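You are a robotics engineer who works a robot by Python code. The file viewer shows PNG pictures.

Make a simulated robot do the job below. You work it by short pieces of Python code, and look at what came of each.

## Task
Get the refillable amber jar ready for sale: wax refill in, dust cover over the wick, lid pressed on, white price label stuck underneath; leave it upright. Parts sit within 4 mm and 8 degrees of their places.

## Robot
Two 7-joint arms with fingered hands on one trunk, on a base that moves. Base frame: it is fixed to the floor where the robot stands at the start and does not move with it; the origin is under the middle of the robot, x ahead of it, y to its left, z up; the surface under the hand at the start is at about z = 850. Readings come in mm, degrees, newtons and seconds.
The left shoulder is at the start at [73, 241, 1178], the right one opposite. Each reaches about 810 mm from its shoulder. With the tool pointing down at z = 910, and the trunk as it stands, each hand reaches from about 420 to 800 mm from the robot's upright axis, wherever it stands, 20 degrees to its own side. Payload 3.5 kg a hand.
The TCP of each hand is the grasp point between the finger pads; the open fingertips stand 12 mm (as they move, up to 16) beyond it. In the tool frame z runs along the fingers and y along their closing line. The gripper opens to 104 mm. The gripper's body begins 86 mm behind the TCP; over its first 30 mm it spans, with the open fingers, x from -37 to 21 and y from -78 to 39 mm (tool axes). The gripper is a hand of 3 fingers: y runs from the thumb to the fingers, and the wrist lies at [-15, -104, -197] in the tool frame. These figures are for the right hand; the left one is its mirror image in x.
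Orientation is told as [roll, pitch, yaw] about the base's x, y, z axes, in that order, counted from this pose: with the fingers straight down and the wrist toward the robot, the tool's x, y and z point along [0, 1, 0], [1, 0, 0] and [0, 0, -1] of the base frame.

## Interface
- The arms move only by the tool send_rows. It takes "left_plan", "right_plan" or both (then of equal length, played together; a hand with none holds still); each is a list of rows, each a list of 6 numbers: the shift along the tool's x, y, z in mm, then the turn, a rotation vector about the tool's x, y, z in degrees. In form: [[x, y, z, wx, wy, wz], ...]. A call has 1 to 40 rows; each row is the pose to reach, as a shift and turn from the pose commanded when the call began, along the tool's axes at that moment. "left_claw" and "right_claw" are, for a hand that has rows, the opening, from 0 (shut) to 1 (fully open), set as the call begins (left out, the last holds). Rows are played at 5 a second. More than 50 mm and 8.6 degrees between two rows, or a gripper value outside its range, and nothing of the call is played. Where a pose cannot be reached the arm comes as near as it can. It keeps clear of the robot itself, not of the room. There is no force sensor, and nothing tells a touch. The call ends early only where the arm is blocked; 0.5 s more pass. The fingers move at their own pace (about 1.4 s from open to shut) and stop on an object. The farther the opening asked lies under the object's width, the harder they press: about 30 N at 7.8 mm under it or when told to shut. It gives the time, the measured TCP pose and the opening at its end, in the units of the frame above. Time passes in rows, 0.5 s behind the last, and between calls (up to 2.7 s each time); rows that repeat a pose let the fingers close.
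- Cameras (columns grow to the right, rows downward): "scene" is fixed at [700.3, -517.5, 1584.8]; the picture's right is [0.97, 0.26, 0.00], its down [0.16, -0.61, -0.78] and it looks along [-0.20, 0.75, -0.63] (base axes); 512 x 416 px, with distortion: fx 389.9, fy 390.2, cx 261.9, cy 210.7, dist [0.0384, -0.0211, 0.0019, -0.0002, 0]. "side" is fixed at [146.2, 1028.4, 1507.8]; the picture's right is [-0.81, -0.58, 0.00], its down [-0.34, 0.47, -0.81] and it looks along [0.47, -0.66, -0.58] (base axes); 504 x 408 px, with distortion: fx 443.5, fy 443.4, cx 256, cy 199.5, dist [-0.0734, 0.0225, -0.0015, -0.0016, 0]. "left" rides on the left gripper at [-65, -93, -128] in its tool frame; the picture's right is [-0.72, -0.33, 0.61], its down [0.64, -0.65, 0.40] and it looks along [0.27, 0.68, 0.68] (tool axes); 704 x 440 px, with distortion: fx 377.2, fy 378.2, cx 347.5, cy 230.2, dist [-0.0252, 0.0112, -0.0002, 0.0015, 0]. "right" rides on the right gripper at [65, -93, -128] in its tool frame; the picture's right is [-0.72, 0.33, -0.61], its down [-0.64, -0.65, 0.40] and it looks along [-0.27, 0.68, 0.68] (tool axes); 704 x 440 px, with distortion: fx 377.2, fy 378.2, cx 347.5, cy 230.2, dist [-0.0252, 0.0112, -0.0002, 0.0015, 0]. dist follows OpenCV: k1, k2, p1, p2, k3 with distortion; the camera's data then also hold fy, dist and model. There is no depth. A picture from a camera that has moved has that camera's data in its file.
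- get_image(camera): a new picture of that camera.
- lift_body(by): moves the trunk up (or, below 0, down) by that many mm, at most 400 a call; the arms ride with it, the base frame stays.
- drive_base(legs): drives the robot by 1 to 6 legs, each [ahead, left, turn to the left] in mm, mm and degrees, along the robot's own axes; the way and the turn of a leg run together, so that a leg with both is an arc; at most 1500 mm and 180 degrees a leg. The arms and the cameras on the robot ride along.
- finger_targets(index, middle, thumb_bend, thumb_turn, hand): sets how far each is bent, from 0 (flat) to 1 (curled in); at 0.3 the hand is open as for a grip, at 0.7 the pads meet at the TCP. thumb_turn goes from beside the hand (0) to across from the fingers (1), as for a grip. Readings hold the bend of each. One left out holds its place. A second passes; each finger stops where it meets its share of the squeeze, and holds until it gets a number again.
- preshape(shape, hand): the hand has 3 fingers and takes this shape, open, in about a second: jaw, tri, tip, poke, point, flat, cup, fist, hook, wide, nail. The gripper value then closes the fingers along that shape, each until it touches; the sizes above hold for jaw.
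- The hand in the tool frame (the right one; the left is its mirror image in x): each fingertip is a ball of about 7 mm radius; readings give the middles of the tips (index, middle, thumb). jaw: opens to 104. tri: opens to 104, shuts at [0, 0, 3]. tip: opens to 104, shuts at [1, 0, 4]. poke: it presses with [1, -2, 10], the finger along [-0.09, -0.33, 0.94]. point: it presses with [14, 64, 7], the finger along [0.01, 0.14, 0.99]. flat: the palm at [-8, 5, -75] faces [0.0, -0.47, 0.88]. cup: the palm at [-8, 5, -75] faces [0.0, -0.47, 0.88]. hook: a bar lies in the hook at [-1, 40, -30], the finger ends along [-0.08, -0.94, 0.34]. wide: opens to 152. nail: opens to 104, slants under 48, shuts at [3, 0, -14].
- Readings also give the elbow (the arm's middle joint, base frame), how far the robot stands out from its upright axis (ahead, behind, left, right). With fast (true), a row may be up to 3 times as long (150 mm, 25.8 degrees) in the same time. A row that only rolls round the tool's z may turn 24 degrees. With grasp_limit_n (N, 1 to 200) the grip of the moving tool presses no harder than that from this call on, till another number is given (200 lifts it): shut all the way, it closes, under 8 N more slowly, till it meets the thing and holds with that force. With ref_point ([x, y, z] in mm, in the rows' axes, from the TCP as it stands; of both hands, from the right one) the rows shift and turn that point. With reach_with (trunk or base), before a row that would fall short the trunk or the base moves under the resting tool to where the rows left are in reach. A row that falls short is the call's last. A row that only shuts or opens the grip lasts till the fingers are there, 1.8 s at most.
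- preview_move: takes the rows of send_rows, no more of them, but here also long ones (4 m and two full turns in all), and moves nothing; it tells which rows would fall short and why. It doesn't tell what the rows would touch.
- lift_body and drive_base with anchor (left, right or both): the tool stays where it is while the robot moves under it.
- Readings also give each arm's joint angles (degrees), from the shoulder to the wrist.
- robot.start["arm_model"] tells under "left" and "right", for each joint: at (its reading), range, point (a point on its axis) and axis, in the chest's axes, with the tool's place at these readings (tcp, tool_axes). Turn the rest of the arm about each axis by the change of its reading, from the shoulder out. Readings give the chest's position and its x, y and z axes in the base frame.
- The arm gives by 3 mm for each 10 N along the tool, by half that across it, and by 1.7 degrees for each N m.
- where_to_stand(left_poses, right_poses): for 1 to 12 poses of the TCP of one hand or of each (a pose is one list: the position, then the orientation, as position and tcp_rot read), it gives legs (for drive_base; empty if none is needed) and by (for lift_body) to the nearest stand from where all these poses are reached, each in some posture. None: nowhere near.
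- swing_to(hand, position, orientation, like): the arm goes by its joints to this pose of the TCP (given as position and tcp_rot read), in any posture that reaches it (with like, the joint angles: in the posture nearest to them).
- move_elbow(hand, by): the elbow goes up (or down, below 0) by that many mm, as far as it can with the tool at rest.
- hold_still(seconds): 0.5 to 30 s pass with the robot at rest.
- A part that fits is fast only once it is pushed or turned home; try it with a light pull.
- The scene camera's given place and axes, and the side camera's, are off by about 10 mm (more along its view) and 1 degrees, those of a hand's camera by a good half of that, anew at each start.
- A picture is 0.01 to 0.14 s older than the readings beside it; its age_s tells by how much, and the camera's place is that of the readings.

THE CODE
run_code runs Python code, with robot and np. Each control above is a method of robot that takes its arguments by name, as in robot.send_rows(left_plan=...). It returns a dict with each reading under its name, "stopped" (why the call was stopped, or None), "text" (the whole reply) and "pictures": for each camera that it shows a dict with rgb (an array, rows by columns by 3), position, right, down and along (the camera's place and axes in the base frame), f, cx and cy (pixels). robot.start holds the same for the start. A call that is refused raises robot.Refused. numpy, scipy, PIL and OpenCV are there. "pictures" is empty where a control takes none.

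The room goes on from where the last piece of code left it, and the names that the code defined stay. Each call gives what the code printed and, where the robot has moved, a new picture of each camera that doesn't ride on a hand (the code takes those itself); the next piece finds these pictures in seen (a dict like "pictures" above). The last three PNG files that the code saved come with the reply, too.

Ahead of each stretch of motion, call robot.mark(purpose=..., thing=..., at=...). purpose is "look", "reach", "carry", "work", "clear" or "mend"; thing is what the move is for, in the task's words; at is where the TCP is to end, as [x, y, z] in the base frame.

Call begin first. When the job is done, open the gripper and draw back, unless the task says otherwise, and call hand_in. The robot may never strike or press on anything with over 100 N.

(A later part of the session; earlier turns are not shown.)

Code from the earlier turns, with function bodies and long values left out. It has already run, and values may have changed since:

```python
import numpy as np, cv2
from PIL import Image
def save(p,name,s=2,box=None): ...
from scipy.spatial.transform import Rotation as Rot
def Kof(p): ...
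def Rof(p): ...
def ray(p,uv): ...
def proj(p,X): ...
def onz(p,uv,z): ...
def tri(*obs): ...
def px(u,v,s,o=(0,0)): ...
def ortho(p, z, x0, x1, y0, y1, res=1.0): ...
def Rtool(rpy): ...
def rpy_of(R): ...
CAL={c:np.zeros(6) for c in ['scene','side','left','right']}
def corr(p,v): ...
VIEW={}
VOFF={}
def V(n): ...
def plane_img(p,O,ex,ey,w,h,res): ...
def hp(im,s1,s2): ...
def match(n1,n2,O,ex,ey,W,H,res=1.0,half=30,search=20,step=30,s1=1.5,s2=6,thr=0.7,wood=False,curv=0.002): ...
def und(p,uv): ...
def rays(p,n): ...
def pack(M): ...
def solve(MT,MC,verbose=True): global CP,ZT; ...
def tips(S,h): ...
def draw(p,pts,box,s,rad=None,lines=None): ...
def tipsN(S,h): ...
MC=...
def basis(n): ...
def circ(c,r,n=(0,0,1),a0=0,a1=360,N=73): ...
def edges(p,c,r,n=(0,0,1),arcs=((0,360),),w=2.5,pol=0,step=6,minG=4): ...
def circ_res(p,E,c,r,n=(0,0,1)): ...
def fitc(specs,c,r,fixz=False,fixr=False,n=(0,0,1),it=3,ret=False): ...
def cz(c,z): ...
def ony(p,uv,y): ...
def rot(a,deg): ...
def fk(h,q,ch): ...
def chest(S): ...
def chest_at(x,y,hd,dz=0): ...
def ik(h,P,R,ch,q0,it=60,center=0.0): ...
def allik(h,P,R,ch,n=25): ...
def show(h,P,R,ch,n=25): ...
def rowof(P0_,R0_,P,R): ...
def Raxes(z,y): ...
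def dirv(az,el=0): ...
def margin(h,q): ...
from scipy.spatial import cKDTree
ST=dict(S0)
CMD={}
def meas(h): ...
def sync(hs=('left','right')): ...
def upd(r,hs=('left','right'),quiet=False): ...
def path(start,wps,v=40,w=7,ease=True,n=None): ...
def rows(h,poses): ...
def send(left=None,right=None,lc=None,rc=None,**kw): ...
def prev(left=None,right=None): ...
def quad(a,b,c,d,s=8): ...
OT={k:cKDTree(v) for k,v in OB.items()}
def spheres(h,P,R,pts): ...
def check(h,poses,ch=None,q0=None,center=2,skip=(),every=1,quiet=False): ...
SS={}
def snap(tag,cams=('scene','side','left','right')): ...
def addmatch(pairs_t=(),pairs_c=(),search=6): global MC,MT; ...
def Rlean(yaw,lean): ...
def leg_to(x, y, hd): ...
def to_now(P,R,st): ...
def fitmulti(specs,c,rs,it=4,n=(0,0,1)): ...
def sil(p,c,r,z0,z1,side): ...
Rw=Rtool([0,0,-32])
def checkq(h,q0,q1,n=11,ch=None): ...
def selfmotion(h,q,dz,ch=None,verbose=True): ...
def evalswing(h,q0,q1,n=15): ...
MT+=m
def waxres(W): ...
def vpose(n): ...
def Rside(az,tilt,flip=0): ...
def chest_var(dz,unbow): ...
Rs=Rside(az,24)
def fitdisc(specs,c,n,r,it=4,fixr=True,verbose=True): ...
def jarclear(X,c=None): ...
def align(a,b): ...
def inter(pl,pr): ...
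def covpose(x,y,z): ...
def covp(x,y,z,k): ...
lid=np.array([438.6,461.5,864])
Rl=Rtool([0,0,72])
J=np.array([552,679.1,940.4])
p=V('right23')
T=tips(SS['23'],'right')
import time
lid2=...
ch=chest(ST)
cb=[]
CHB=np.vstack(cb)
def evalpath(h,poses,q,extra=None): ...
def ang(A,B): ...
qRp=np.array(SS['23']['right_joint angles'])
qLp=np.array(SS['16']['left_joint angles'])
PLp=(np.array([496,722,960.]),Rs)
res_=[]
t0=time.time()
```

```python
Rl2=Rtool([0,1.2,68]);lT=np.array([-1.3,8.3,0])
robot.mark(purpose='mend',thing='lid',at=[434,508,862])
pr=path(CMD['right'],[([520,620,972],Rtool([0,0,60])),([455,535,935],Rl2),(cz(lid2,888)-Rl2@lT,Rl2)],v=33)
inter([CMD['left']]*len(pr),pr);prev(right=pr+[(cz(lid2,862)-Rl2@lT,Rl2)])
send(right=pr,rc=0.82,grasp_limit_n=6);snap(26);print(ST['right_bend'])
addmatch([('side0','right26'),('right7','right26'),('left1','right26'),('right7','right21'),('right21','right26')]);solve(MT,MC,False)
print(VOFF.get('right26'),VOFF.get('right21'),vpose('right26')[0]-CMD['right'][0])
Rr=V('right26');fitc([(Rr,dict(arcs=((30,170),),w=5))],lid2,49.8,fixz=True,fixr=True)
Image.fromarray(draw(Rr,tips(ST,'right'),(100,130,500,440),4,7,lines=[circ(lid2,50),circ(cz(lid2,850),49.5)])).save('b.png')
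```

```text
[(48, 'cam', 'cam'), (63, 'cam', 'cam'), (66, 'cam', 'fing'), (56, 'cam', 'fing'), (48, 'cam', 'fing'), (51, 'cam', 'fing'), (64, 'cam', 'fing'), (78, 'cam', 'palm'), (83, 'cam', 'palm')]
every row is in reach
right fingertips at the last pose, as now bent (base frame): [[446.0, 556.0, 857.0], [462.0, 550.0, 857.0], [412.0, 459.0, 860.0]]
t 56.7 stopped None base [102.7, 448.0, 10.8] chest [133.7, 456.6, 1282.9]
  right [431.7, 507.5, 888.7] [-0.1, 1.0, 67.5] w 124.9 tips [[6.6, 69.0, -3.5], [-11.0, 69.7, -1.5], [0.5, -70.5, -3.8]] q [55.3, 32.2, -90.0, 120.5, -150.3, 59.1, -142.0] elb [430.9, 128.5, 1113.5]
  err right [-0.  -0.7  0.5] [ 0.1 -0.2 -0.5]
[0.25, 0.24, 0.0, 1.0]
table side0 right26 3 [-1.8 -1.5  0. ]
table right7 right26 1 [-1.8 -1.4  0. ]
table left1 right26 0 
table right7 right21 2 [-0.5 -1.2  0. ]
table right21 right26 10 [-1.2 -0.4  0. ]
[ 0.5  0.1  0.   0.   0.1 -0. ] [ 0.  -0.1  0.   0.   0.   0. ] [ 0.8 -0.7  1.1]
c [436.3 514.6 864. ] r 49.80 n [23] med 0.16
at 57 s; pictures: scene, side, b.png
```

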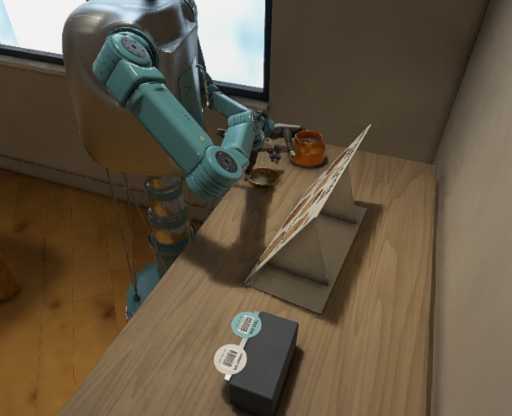

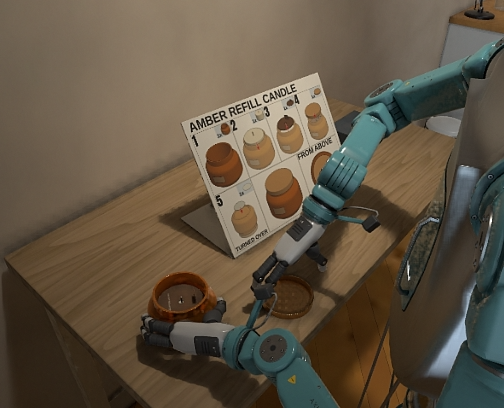

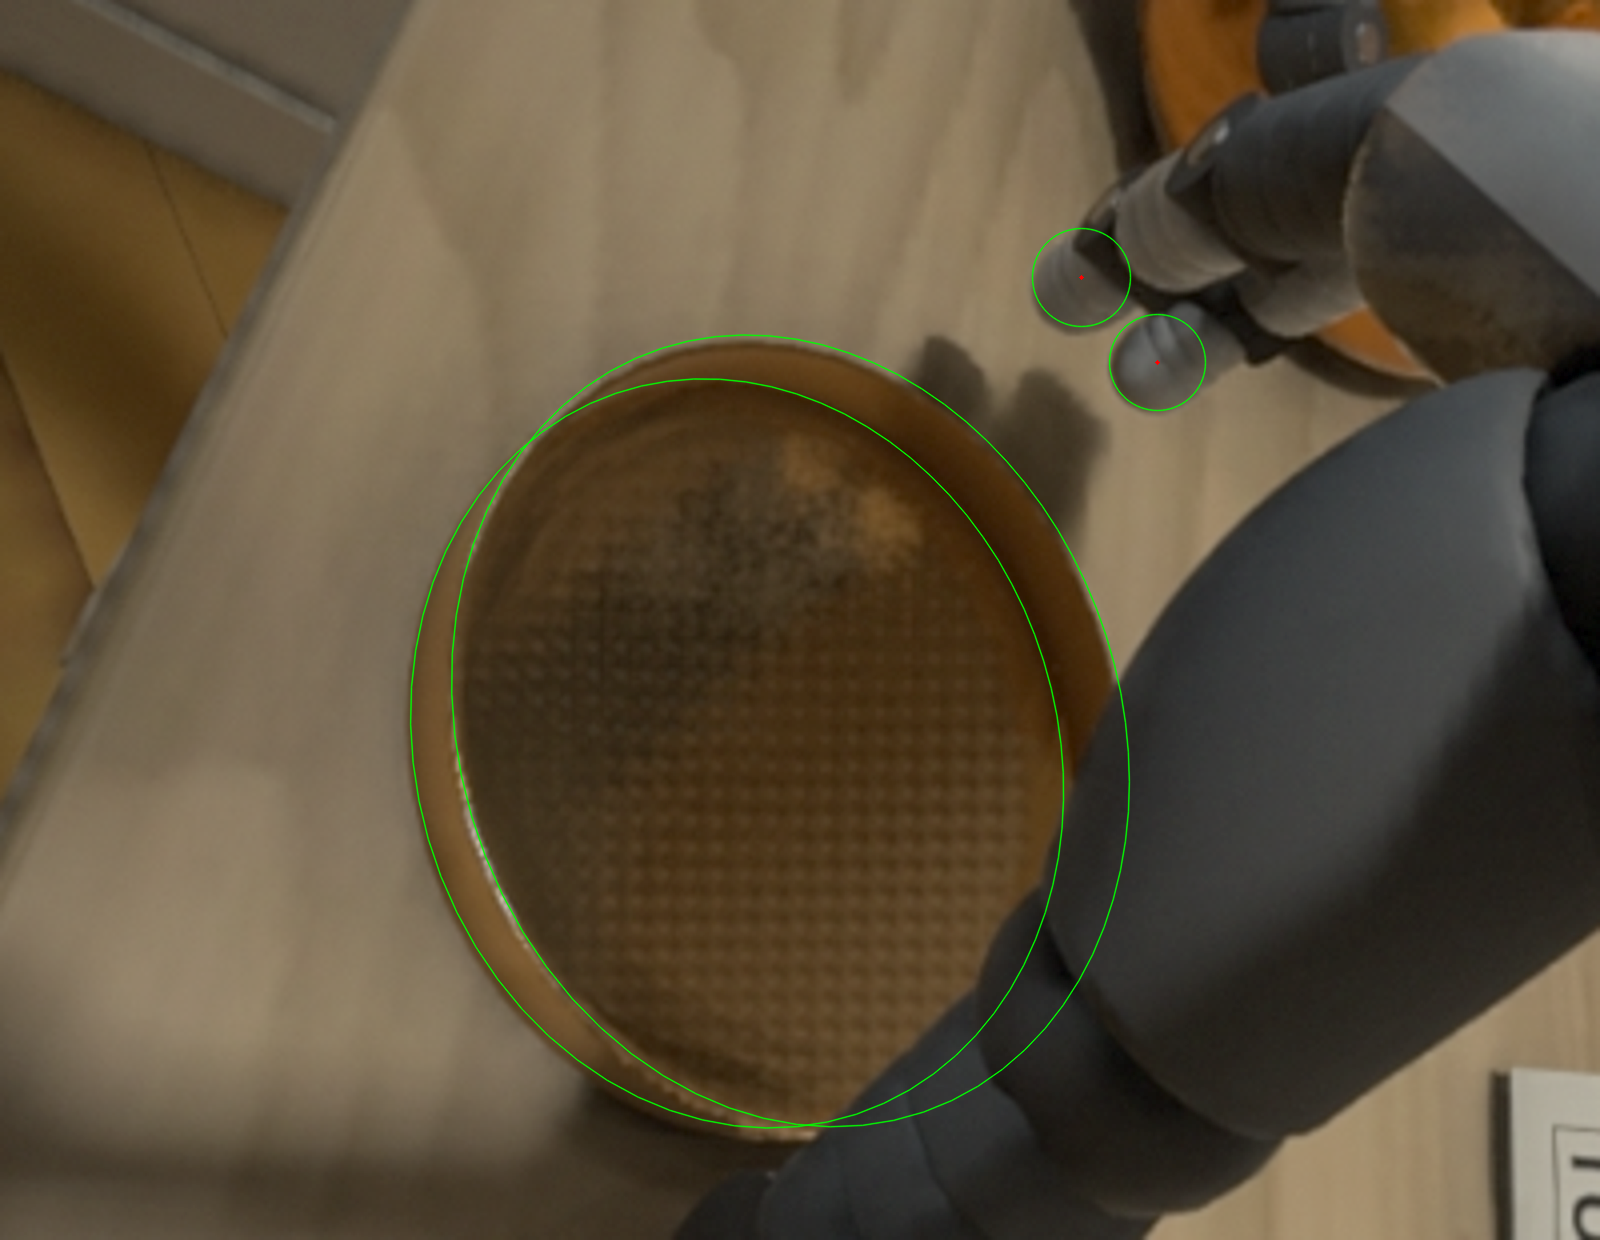

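```python
lid2=np.array([436.2,514.7,864])
r=upd(robot.finger_targets(index=0.245,middle=0.245,thumb_bend=0.34,hand='right'),['right']);print(r['right_bend'])
snap(27)
Image.fromarray(draw(V('side27'),tips(ST,'right'),(235,215,355,335),8,7)).save('b.png')
```

```text
t 58.0 stopped None base [102.7, 448.0, 10.8] chest [133.6, 456.5, 1282.9]
  right [431.9, 507.5, 888.9] [-0.1, 1.0, 67.5] w 101.4 tips [[7.3, 61.6, -0.2], [-11.3, 65.7, 2.5], [-5.2, -54.1, 1.6]] q [55.4, 32.1, -90.0, 120.5, -150.2, 59.2, -142.0] elb [430.9, 128.5, 1113.5]
[0.3, 0.26, 0.35, 1.0]
at 58 s; pictures: scene, side, b.png
```

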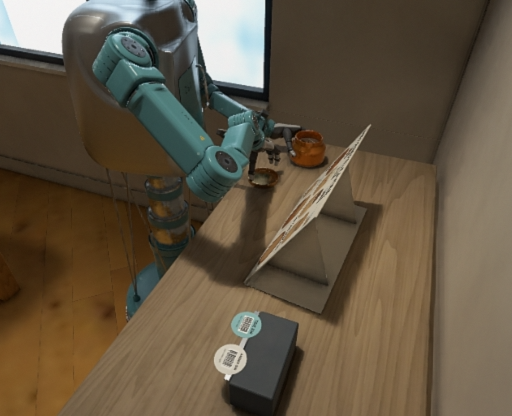

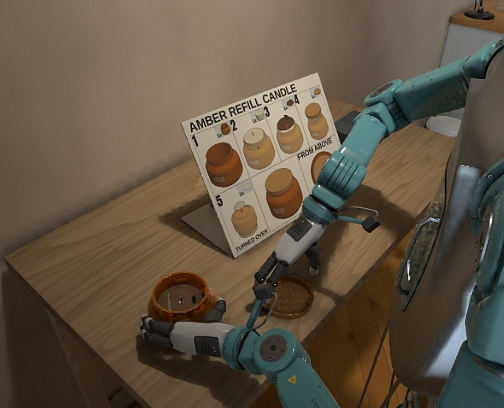

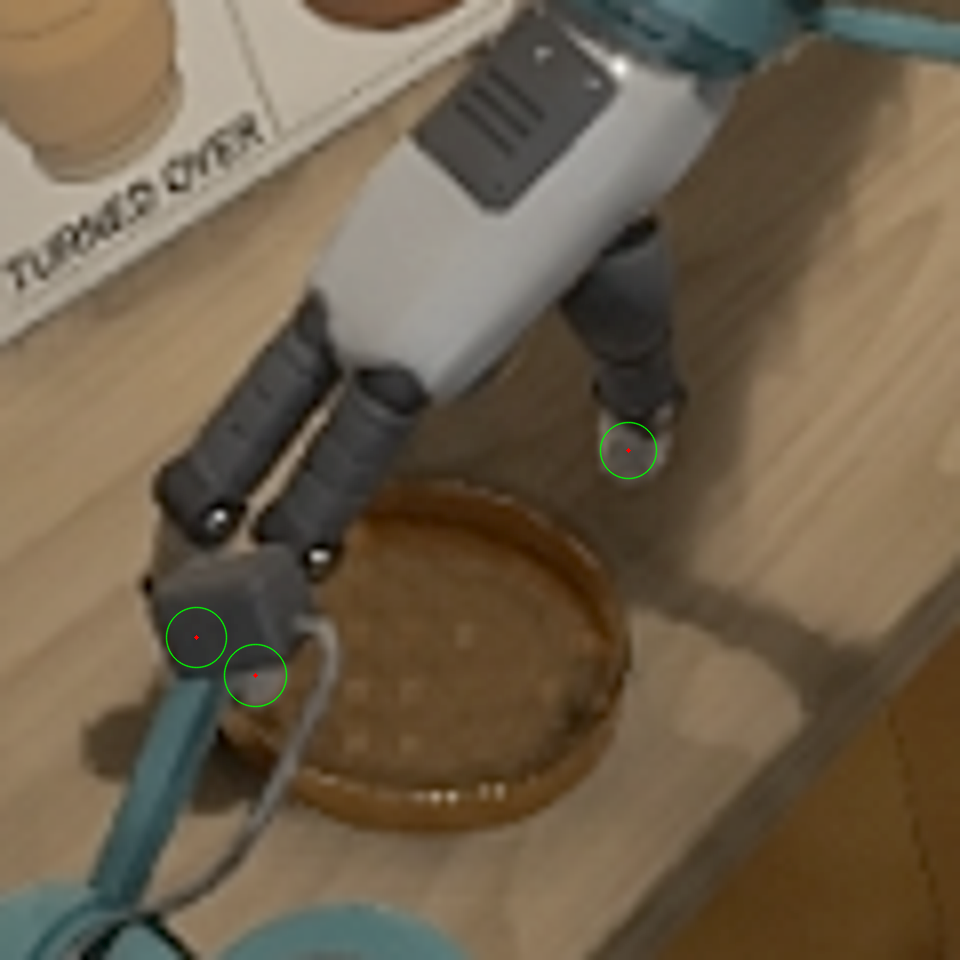

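```python
def tipsnow(h):
    r=robot.preview_move(**{h+'_plan':[[0,0,0,0,0,0]]});k=[k for k in r if 'fingertips' in k][0];P,R=CMD[h];return (np.array(r[k])-P)@R
print(tipsnow('right'))
snap(28,['right'])
Image.fromarray(np.hstack([draw(V('right'+t),tips(SS[t],'right'),(280,130,480,440),3,7) for t in('26','27','28')])).save('b.png')
```

```text
[[  6.   61.   -0.1]
 [-11.8  65.    2.8]
 [ -5.4 -55.2   2.3]]
at 58 s; pictures: scene, side, b.png
```

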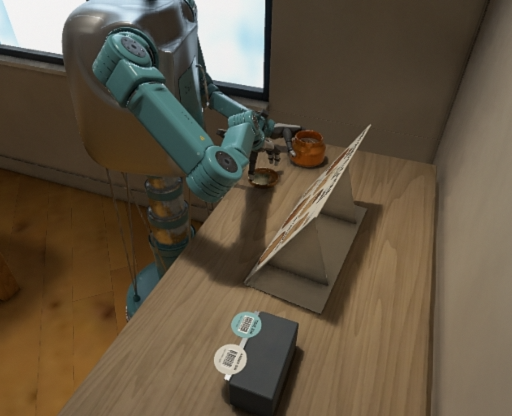

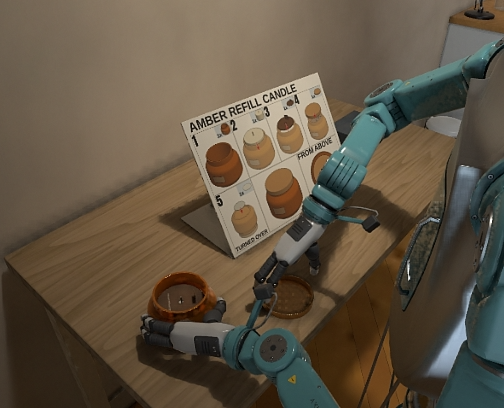

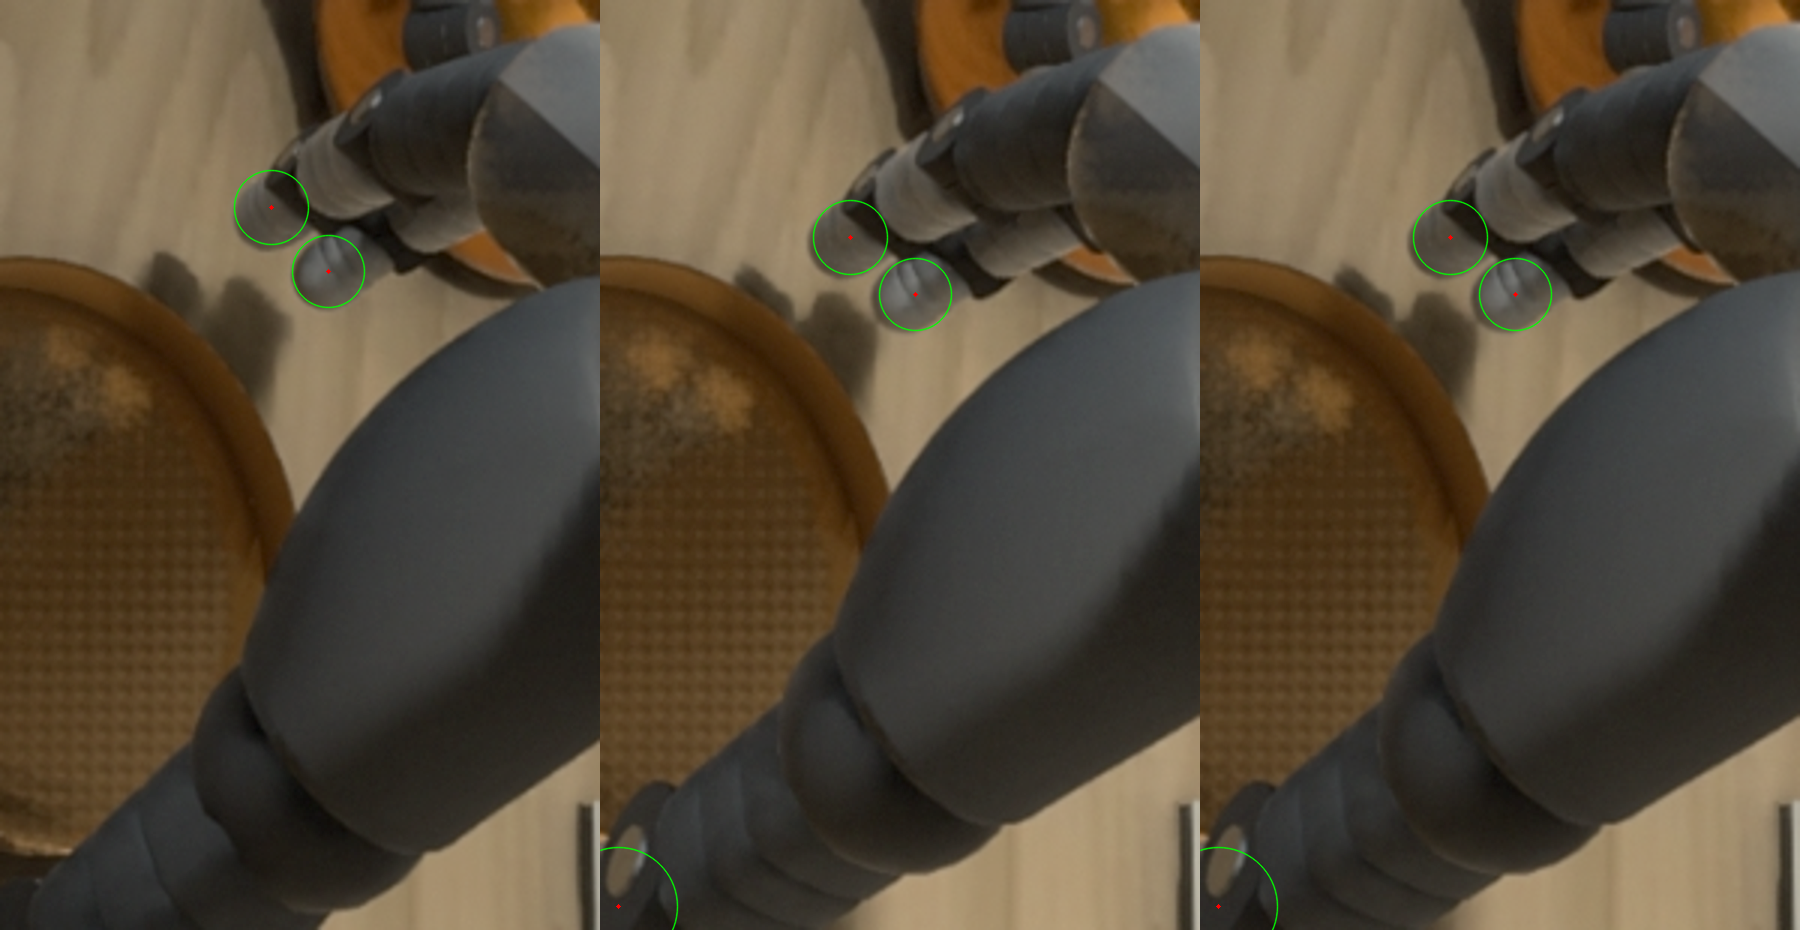

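```python
Rl2=Rtool([0,-.3,68]);lT=np.array([-1.3,-.3,0])
Pl=cz(lid2,861.6)-Rl2@lT-[.6,-.6,0]
send(right=path(CMD['right'],[(Pl+[0,0,16],Rl2),(Pl,Rl2)],v=9),rc=0.75);print(ST['right_bend']);snap(29,['right'])
send(right=[CMD['right']]*6,rc=0.5,grasp_limit_n=6);print(ST['right_bend']);snap(30)
Image.fromarray(np.hstack([draw(V('right'+t),tips(SS[t],'right'),(190,170,430,440),3.7,7) for t in('29','30')])).save('a.png')
Image.fromarray(draw(V('side30'),tips(ST,'right'),(245,235,345,335),8,7)).save('b.png')
```

```text
t 59.3 stopped None base [102.7, 448.0, 10.8] chest [133.6, 456.4, 1282.9]
  right [435.8, 515.9, 859.8] [-0.3, -0.1, 67.6] w 114.1 tips [[5.8, 64.1, -0.1], [-11.1, 64.1, 1.3], [0.2, -63.9, -1.0]] q [52.5, 30.6, -91.2, 115.4, -154.1, 54.6, -142.3] elb [425.3, 135.5, 1099.0]
  err right [ 1.3 -0.2 -1.8] [-0.3 -0.2 -0.4]
[0.28, 0.27, 0.17, 0.97]
t 61.3 stopped None base [102.7, 448.0, 10.8] chest [133.6, 456.5, 1282.9]
  right [434.7, 514.7, 862.1] [-0.2, -0.3, 67.6] w 91.0 tips [[6.0, 53.0, 3.2], [-11.9, 54.0, 3.6], [0.4, -58.9, 1.1]] q [52.5, 30.7, -91.1, 115.5, -154.3, 54.6, -142.3] elb [423.3, 136.2, 1099.0]
  err right [ 0.2 -1.4  0.5] [-0.1 -0.2 -0.4]
[0.35, 0.34, 0.35, 0.97]
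at 61 s; pictures: scene, side, a.png, b.png
```

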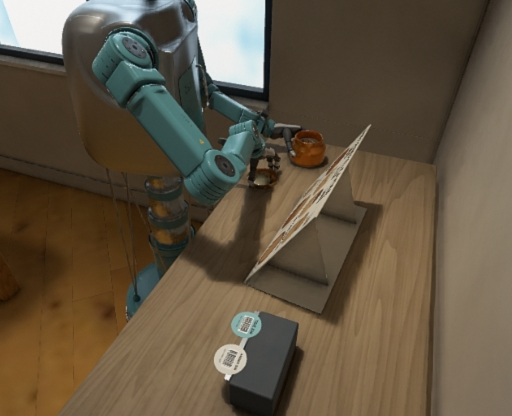

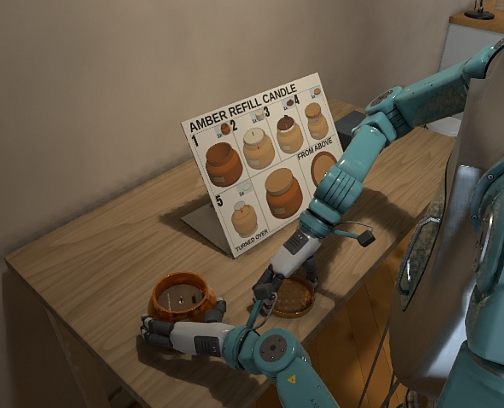

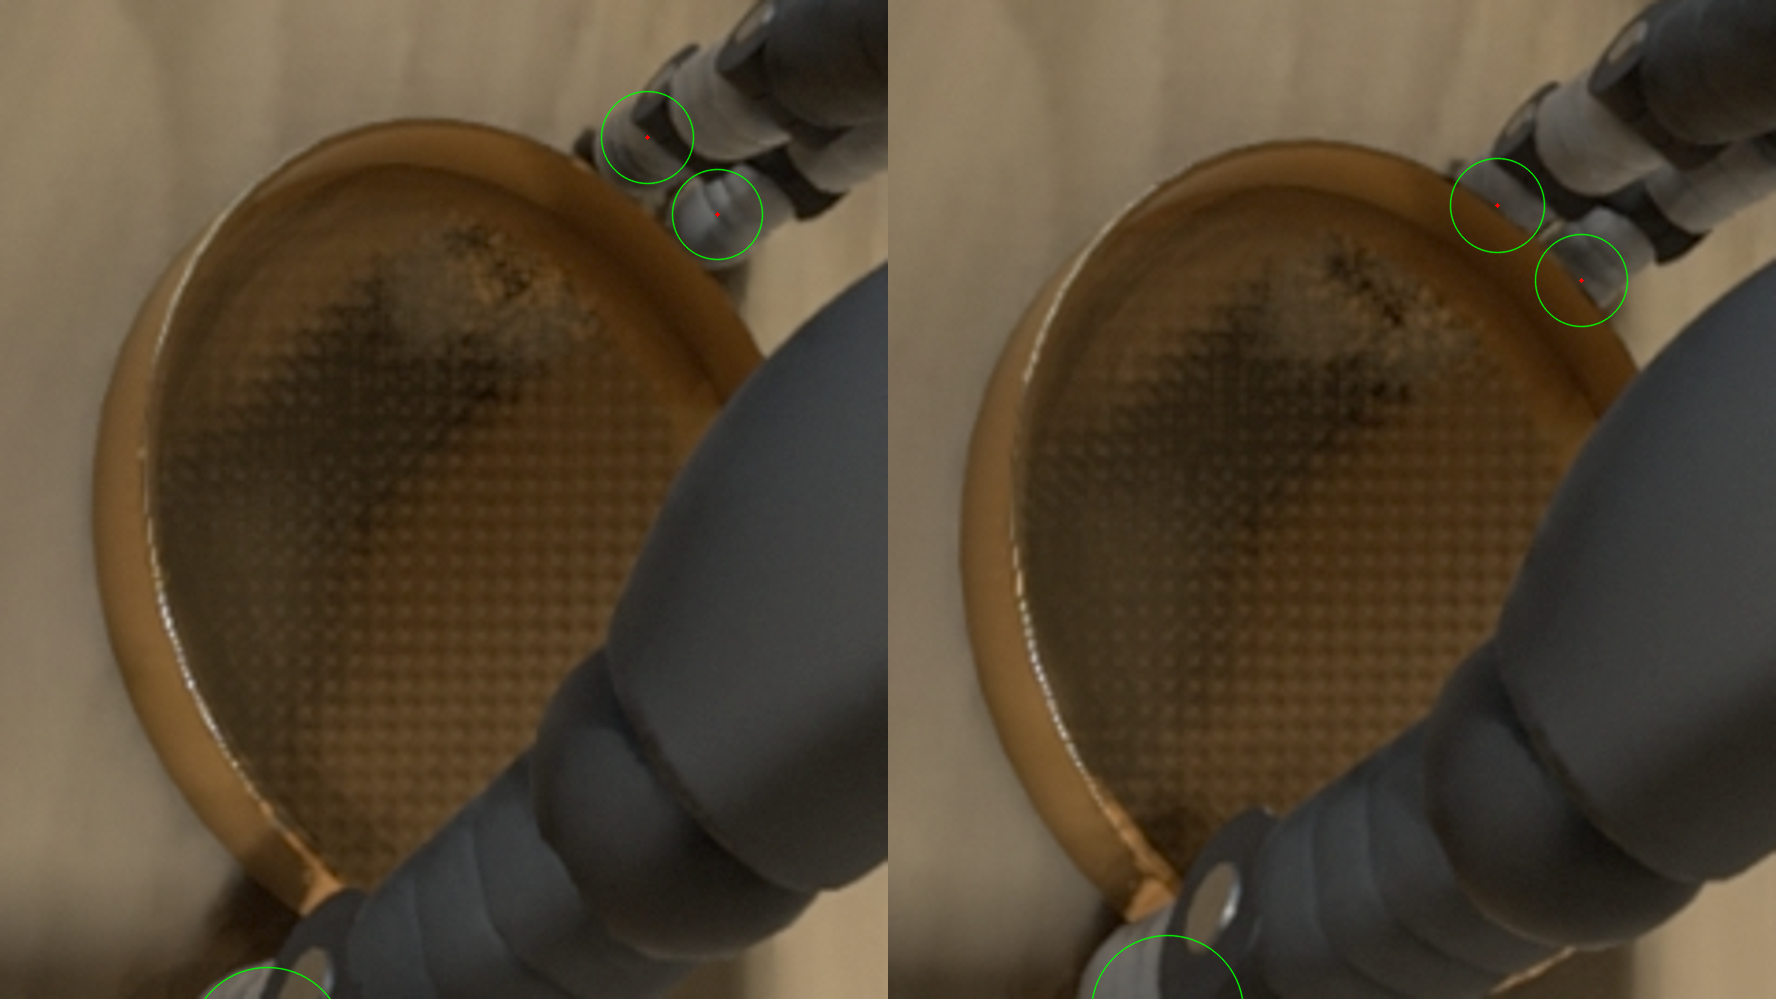

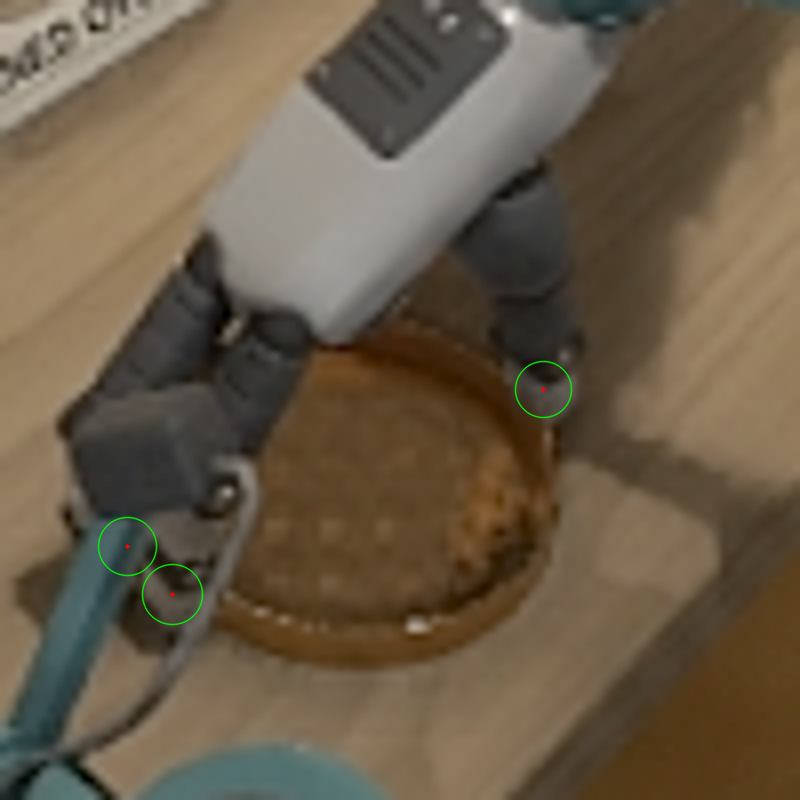

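```python
def lidinhand(tag,c0,n0,h='right',r=49.8,arcs=((35,255),),w=5):
    S=SS[tag];P=np.array(S[h+'_position']);R=Rtool(S[h+'_tcp_rot']);p=corr(VIEW[h+tag][1],CAL[h])
    c,n,_=fitdisc([(p,dict(arcs=arcs,w=w,step=4))],P+R@c0,R@n0,r,verbose=False)
    print(tag,'centre',np.round(R.T@(c-P),2).tolist(),'normal',np.round(R.T@n*57.3,2).tolist());return R.T@(c-P),R.T@n
c0,n0=lidinhand('30',np.array([-1.3,-3,-2]),np.array([0,0,-1.]))
P,R=CMD['right']
send(right=[(P+[0,0,z],R) for z in(3,7,10)]);snap(31,['right']);print(ST['right_bend']);lidinhand('31',c0,n0)
upd(robot.hold_still(seconds=1.5),['right']);snap(32);print(ST['right_bend']);lidinhand('32',c0,n0)
Image.fromarray(np.hstack([draw(V('right'+t),None,(190,170,430,440),2.6) for t in('30','31','32')])).save('a.png')
Image.fromarray(draw(V('side32'),tips(ST,'right'),(245,235,345,335),8,7)).save('b.png')
```

```text
30 centre [-1.09, -1.04, -1.43] normal [-0.48, -0.16, -57.3]
t 62.3 stopped None base [102.7, 448.0, 10.8] chest [133.7, 456.4, 1282.9]
  right [434.4, 515.4, 870.5] [-0.4, -0.1, 67.5] w 91.6 tips [[6.0, 53.0, 3.2], [-10.6, 52.9, 3.2], [0.4, -58.9, 1.1]] q [53.4, 30.7, -90.8, 116.8, -153.2, 56.0, -142.1] elb [424.7, 138.4, 1103.3]
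  err right [-0.1 -0.7 -1.1] [-0.3 -0.3 -0.5]
[0.35, 0.34, 0.34, 0.97]
31 centre [-1.3, -4.67, -4.08] normal [-2.76, 1.1, -57.22]
t 63.8 stopped None base [102.7, 448.0, 10.8] chest [133.7, 456.5, 1282.9]
  right [434.4, 515.3, 870.4] [-0.3, -0.1, 67.5] w 90.9 tips [[6.0, 53.0, 3.2], [-10.6, 52.9, 3.2], [0.6, -59.6, 1.4]] q [53.4, 30.7, -90.8, 116.8, -153.2, 56.0, -142.1] elb [424.7, 138.4, 1103.3]
[0.35, 0.34, 0.35, 0.97]
32 centre [-1.15, -4.49, -4.29] normal [-2.79, 1.25, -57.22]
at 64 s; pictures: scene, side, a.png, b.png
```

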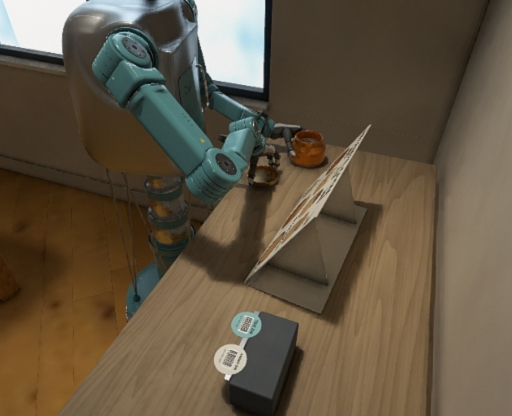

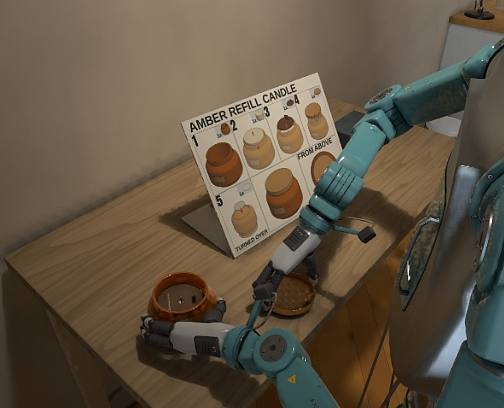

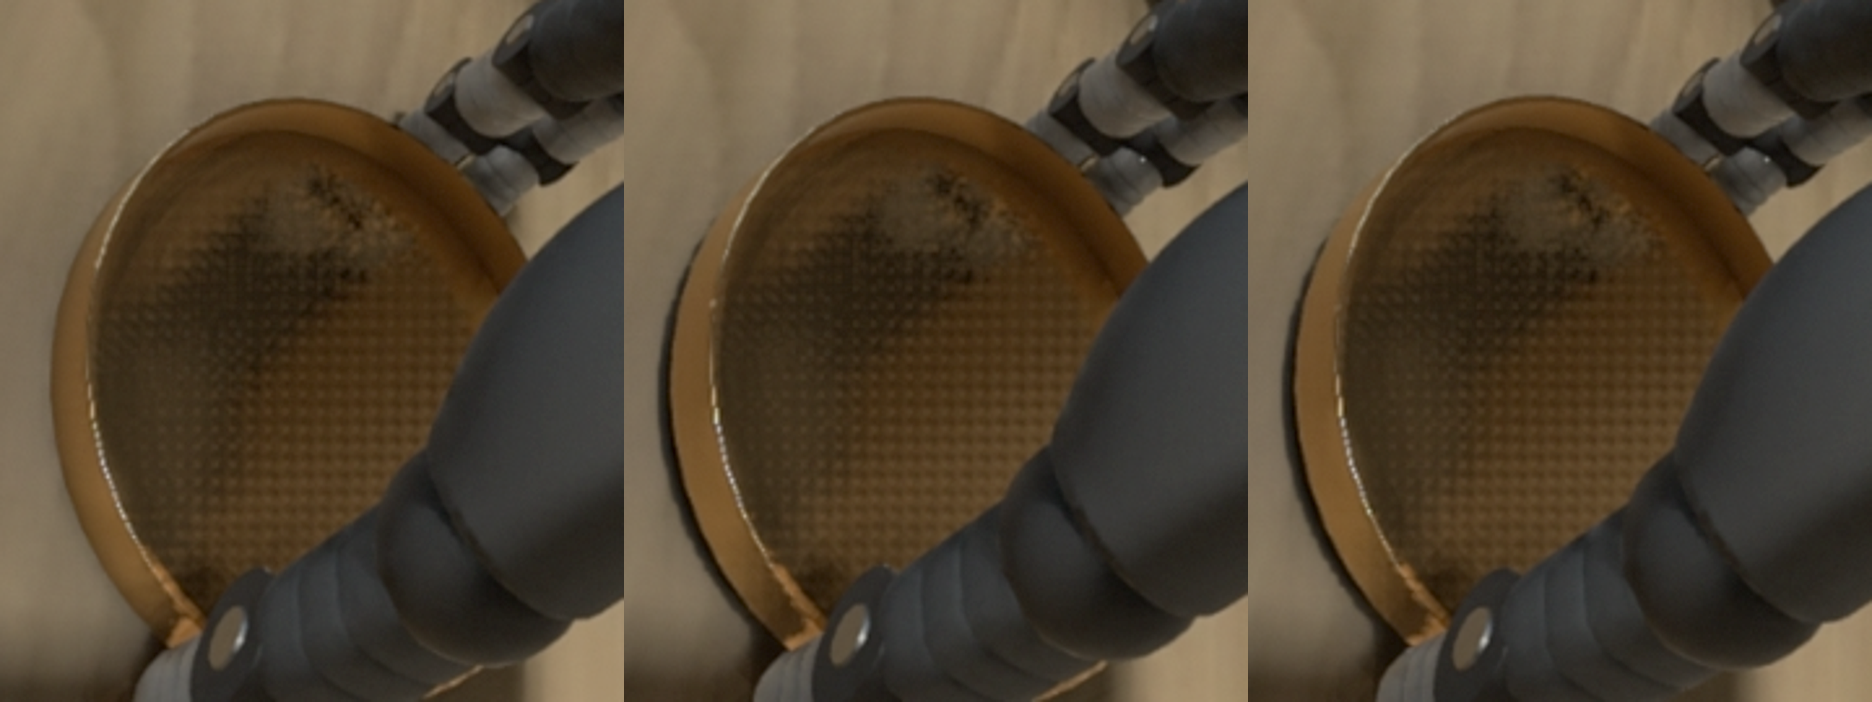

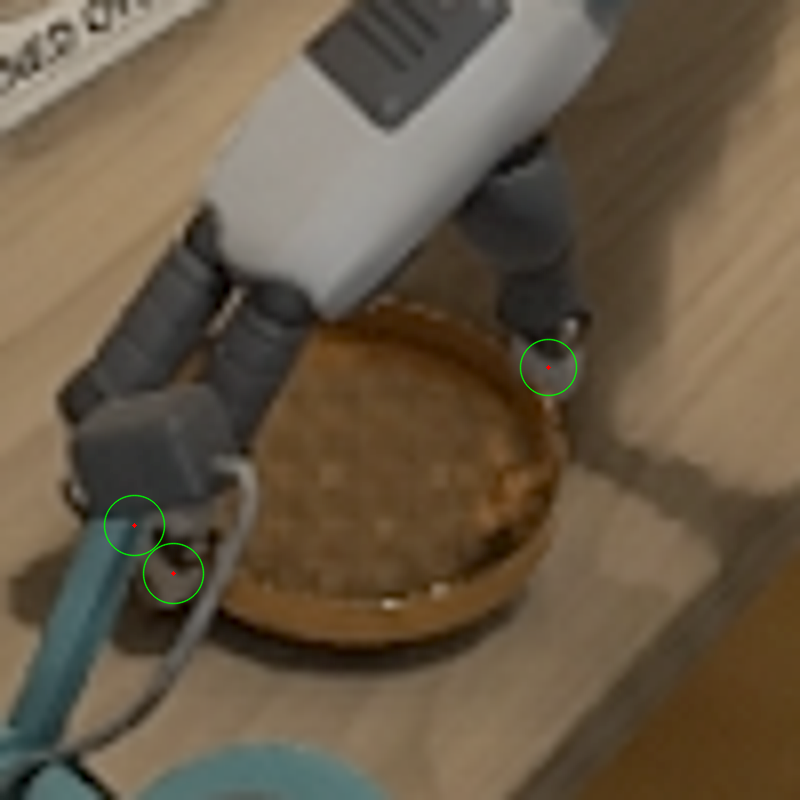

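```python
H=np.array([495,470,1045.]);a=dirv(90,3);up=dirv(90,93)
RgH=Raxes(a,rot(a,35)@up);RtH=Raxes(-a,-RgH[:,0])
P,R=CMD['right']
pr=path(CMD['right'],[(P+[5,-5,55],R),(H,RgH)],v=25,w=6)
PL,RL=CMD['left']
pl=[(PL,RL)]*3+path(CMD['left'],[(PL-62*RL[:,2]+[0,0,4],RL),([492,690,1010],Rot.from_matrix(np.array([RL,RtH])).mean().as_matrix()),(H+85*a,RtH)],v=25,w=6)
print(len(pr),len(pl))
pr=path(CMD['right'],[(P+[5,-5,55],R),(H,RgH)],v=25,w=6,n=len(pl))
check('right',pr,every=3,skip=[('fing','table')]);check('left',pl+[(H+45*a,RtH),(H+10*a,RtH)],every=2)
print([round(min(jarclear(P_+R_@np.array(t)) for t in[[-6,80,-13],[11,80,-13],[0,-80,-13],[0,-72,-35],[0,65,-45],[8,0,-80]])-9) for P_,R_ in pl])
inter(pl+[(H+10*a,RtH)],pr+[pr[-1]]);prev(pl+[(H+45*a,RtH),(H+10*a,RtH)],pr+[pr[-1]]*2)
```

```text
21 19
0 [436. 515. 886.] e0 [  56   31  -91  119 -151   57 -142] m13 elb [ 432.  134. 1111.] (79, 'fing', 'jar')
3 [448. 504. 963.] e0 [  65   37  -88  128 -141   59 -140] m16 elb [ 450.  111. 1157.] (105, 'fing', 'jar')
6 [ 462.  492. 1010.] e0 [  61   51  -82  132 -141   36 -140] m12 elb [ 415.   46. 1167.] (146, 'fing', 'jar')
9 [ 472.  485. 1028.] e0 [  47   58  -75  128 -145   11 -138] m16 elb [ 373.   13. 1152.] (154, 'wrist', 'card')
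12 [ 480.  480. 1039.] e0 [  34   57  -67  120 -145  -13 -140] m19 elb [ 342.    9. 1123.] (126, 'wrist', 'card')
15 [ 489.  474. 1044.] e0 [  28   51  -68  108 -143  -37 -140] m21 elb [ 332.   29. 1092.] (87, 'fore', 'table')
18 [ 495.  470. 1045.] e0 [  26   44  -69   98 -142  -54 -137] m22 elb [ 329.   57. 1065.] (39, 'fore', 'table')
0 [549. 676. 890.] e0 [  1  28 -37 106 -44 -36 145] m27 elb [  91.  821. 1006.] (-9, 'fing', 'jar')
2 [549. 676. 890.] e0 [ -1  26 -34 106 -43 -34 142] m30 elb [  86.  812. 1002.] (-9, 'fing', 'jar')
4 [521. 697. 902.] e0 [ -7  30 -30 112 -41 -33 141] m31 elb [  54.  826. 1013.] (-12, 'fing', 'jar')
6 [498. 707. 938.] e0 [-11  37 -27 122 -30 -35 136] m22 elb [  37.  858. 1035.] (17, 'fing', 'jar')
8 [494. 702. 974.] e0 [ -6  50 -27 128  -8 -34 133] m16 elb [  56.  912. 1076.] (23, 'fing', 'jar')
10 [ 492.  694. 1001.] e0 [  3  61 -31 129  14 -27 130] m15 elb [  80.  951. 1120.] (34, 'fing', 'jar')
12 [ 492.  675. 1023.] e0 [ 19  67 -45 126  39 -20 120] m18 elb [ 112.  972. 1156.] (47, 'fing', 'jar')
14 [ 493.  632. 1039.] e0 [ 35  65 -58 124  61 -19 105] m20 elb [ 148.  971. 1160.] (59, 'fing', 'jar')
16 [ 494.  585. 1047.] e0 [ 41  58 -63 121  73 -21  97] m23 elb [ 180.  956. 1143.] (64, 'fing', 'jar')
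18 [ 495.  555. 1049.] e0 [ 42  53 -63 119  78 -23  94] m25 elb [ 199.  942. 1129.] (70, 'palm', 'jar')
20 [ 495.  480. 1046.] e0 [ 38  39 -61 119  53 -32 113] m25 elb [ 225.  890. 1080.] (92, 'palm', 'jar')
[5, 5, 5, 10, 21, 35, 40, 41, 36, 33, 31, 31, 34, 39, 43, 45, 51, 66, 71]
[(79, 'cam', 'palm'), (75, 'cam', 'fing'), (71, 'cam', 'fing'), (85, 'cam', 'fing'), (115, 'cam', 'fing'), (142, 'cam', 'fing'), (159, 'cam', 'fing'), (168, 'fing', 'fing'), (172, 'fing', 'fing'), (176, 'fing', 'fing'), (180, 'fing', 'fing'), (183, 'fing', 'fing'), (179, 'fing', 'fing'), (169, 'fing', 'fing'), (156, 'fing', 'fing'), (142, 'fing', 'fing'), (128, 'fing', 'fing'), (115, 'fing', 'fing'), (108, 'fing', 'fing'), (44, 'fing', 'fing')]
every row is in reach
left fingertips at the last pose, as now bent (base frame): [[553.0, 487.0, 1014.0], [544.0, 483.0, 1001.0], [445.0, 478.0, 1083.0]]
right fingertips at the last pose, as now bent (base frame): [[520.0, 469.0, 1092.0], [534.0, 471.0, 1082.0], [460.0, 473.0, 997.0]]
at 64 s; pictures: scene, side
```

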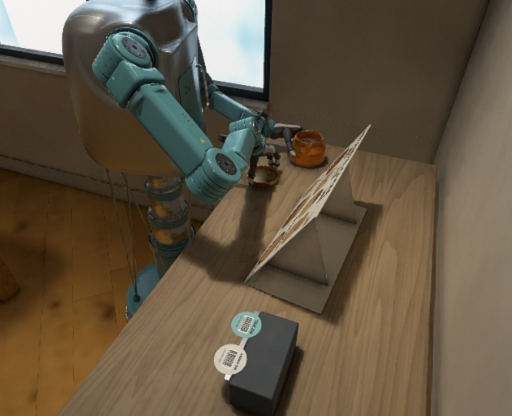

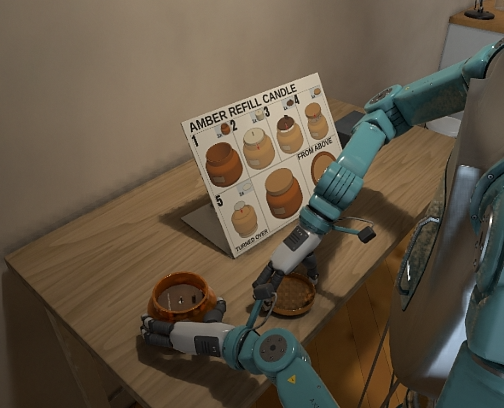

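```python
robot.mark(purpose='mend',thing='lid',at=list(map(float,H)))
pr=path(CMD['right'],[(P+[5,-5,55],R),(H,RgH)],v=25,w=6)
pl=[(PL,RL)]*4+path(CMD['left'],[(PL-62*RL[:,2]+[0,0,4],RL),([492,690,1010],Rot.from_matrix(np.array([RL,RtH])).mean().as_matrix()),(H+75*a,RtH)],v=25,w=6,n=17)
send(pl,pr,lc=0.92);snap(33);print(ST['right_bend'])
save(V('left33'),'a.png',2);save(V('right33'),'b.png',2)
```

```text
t 68.5 stopped None base [102.7, 448.0, 10.8] chest [134.7, 456.8, 1283.0]
  left [494.5, 545.7, 1050.5] [-86.3, 35.1, 2.2] w 139.4 tips [[-6.5, 75.6, -9.2], [11.3, 77.6, -8.2], [0.2, -78.6, -8.6]] q [59.3, 54.1, -84.6, 119.4, 67.0, -13.1, 110.9] elb [226.3, 950.0, 1172.2]
  right [495.8, 471.4, 1044.1] [95.2, -55.0, -4.5] w 91.9 tips [[5.5, 53.9, 3.7], [-10.3, 53.7, 3.9], [1.5, -58.9, 1.5]] q [24.3, 43.1, -67.0, 97.4, -143.3, -53.7, -136.5] elb [322.5, 58.4, 1057.7]
  err left [-0.5  0.8  1.6] [0.  0.2 0.1]
  err right [ 0.8  1.4 -0.9] [-0.  -0.1 -0.2]
[0.34, 0.34, 0.35, 0.97]
at 68 s; pictures: scene, side, a.png, b.png
```

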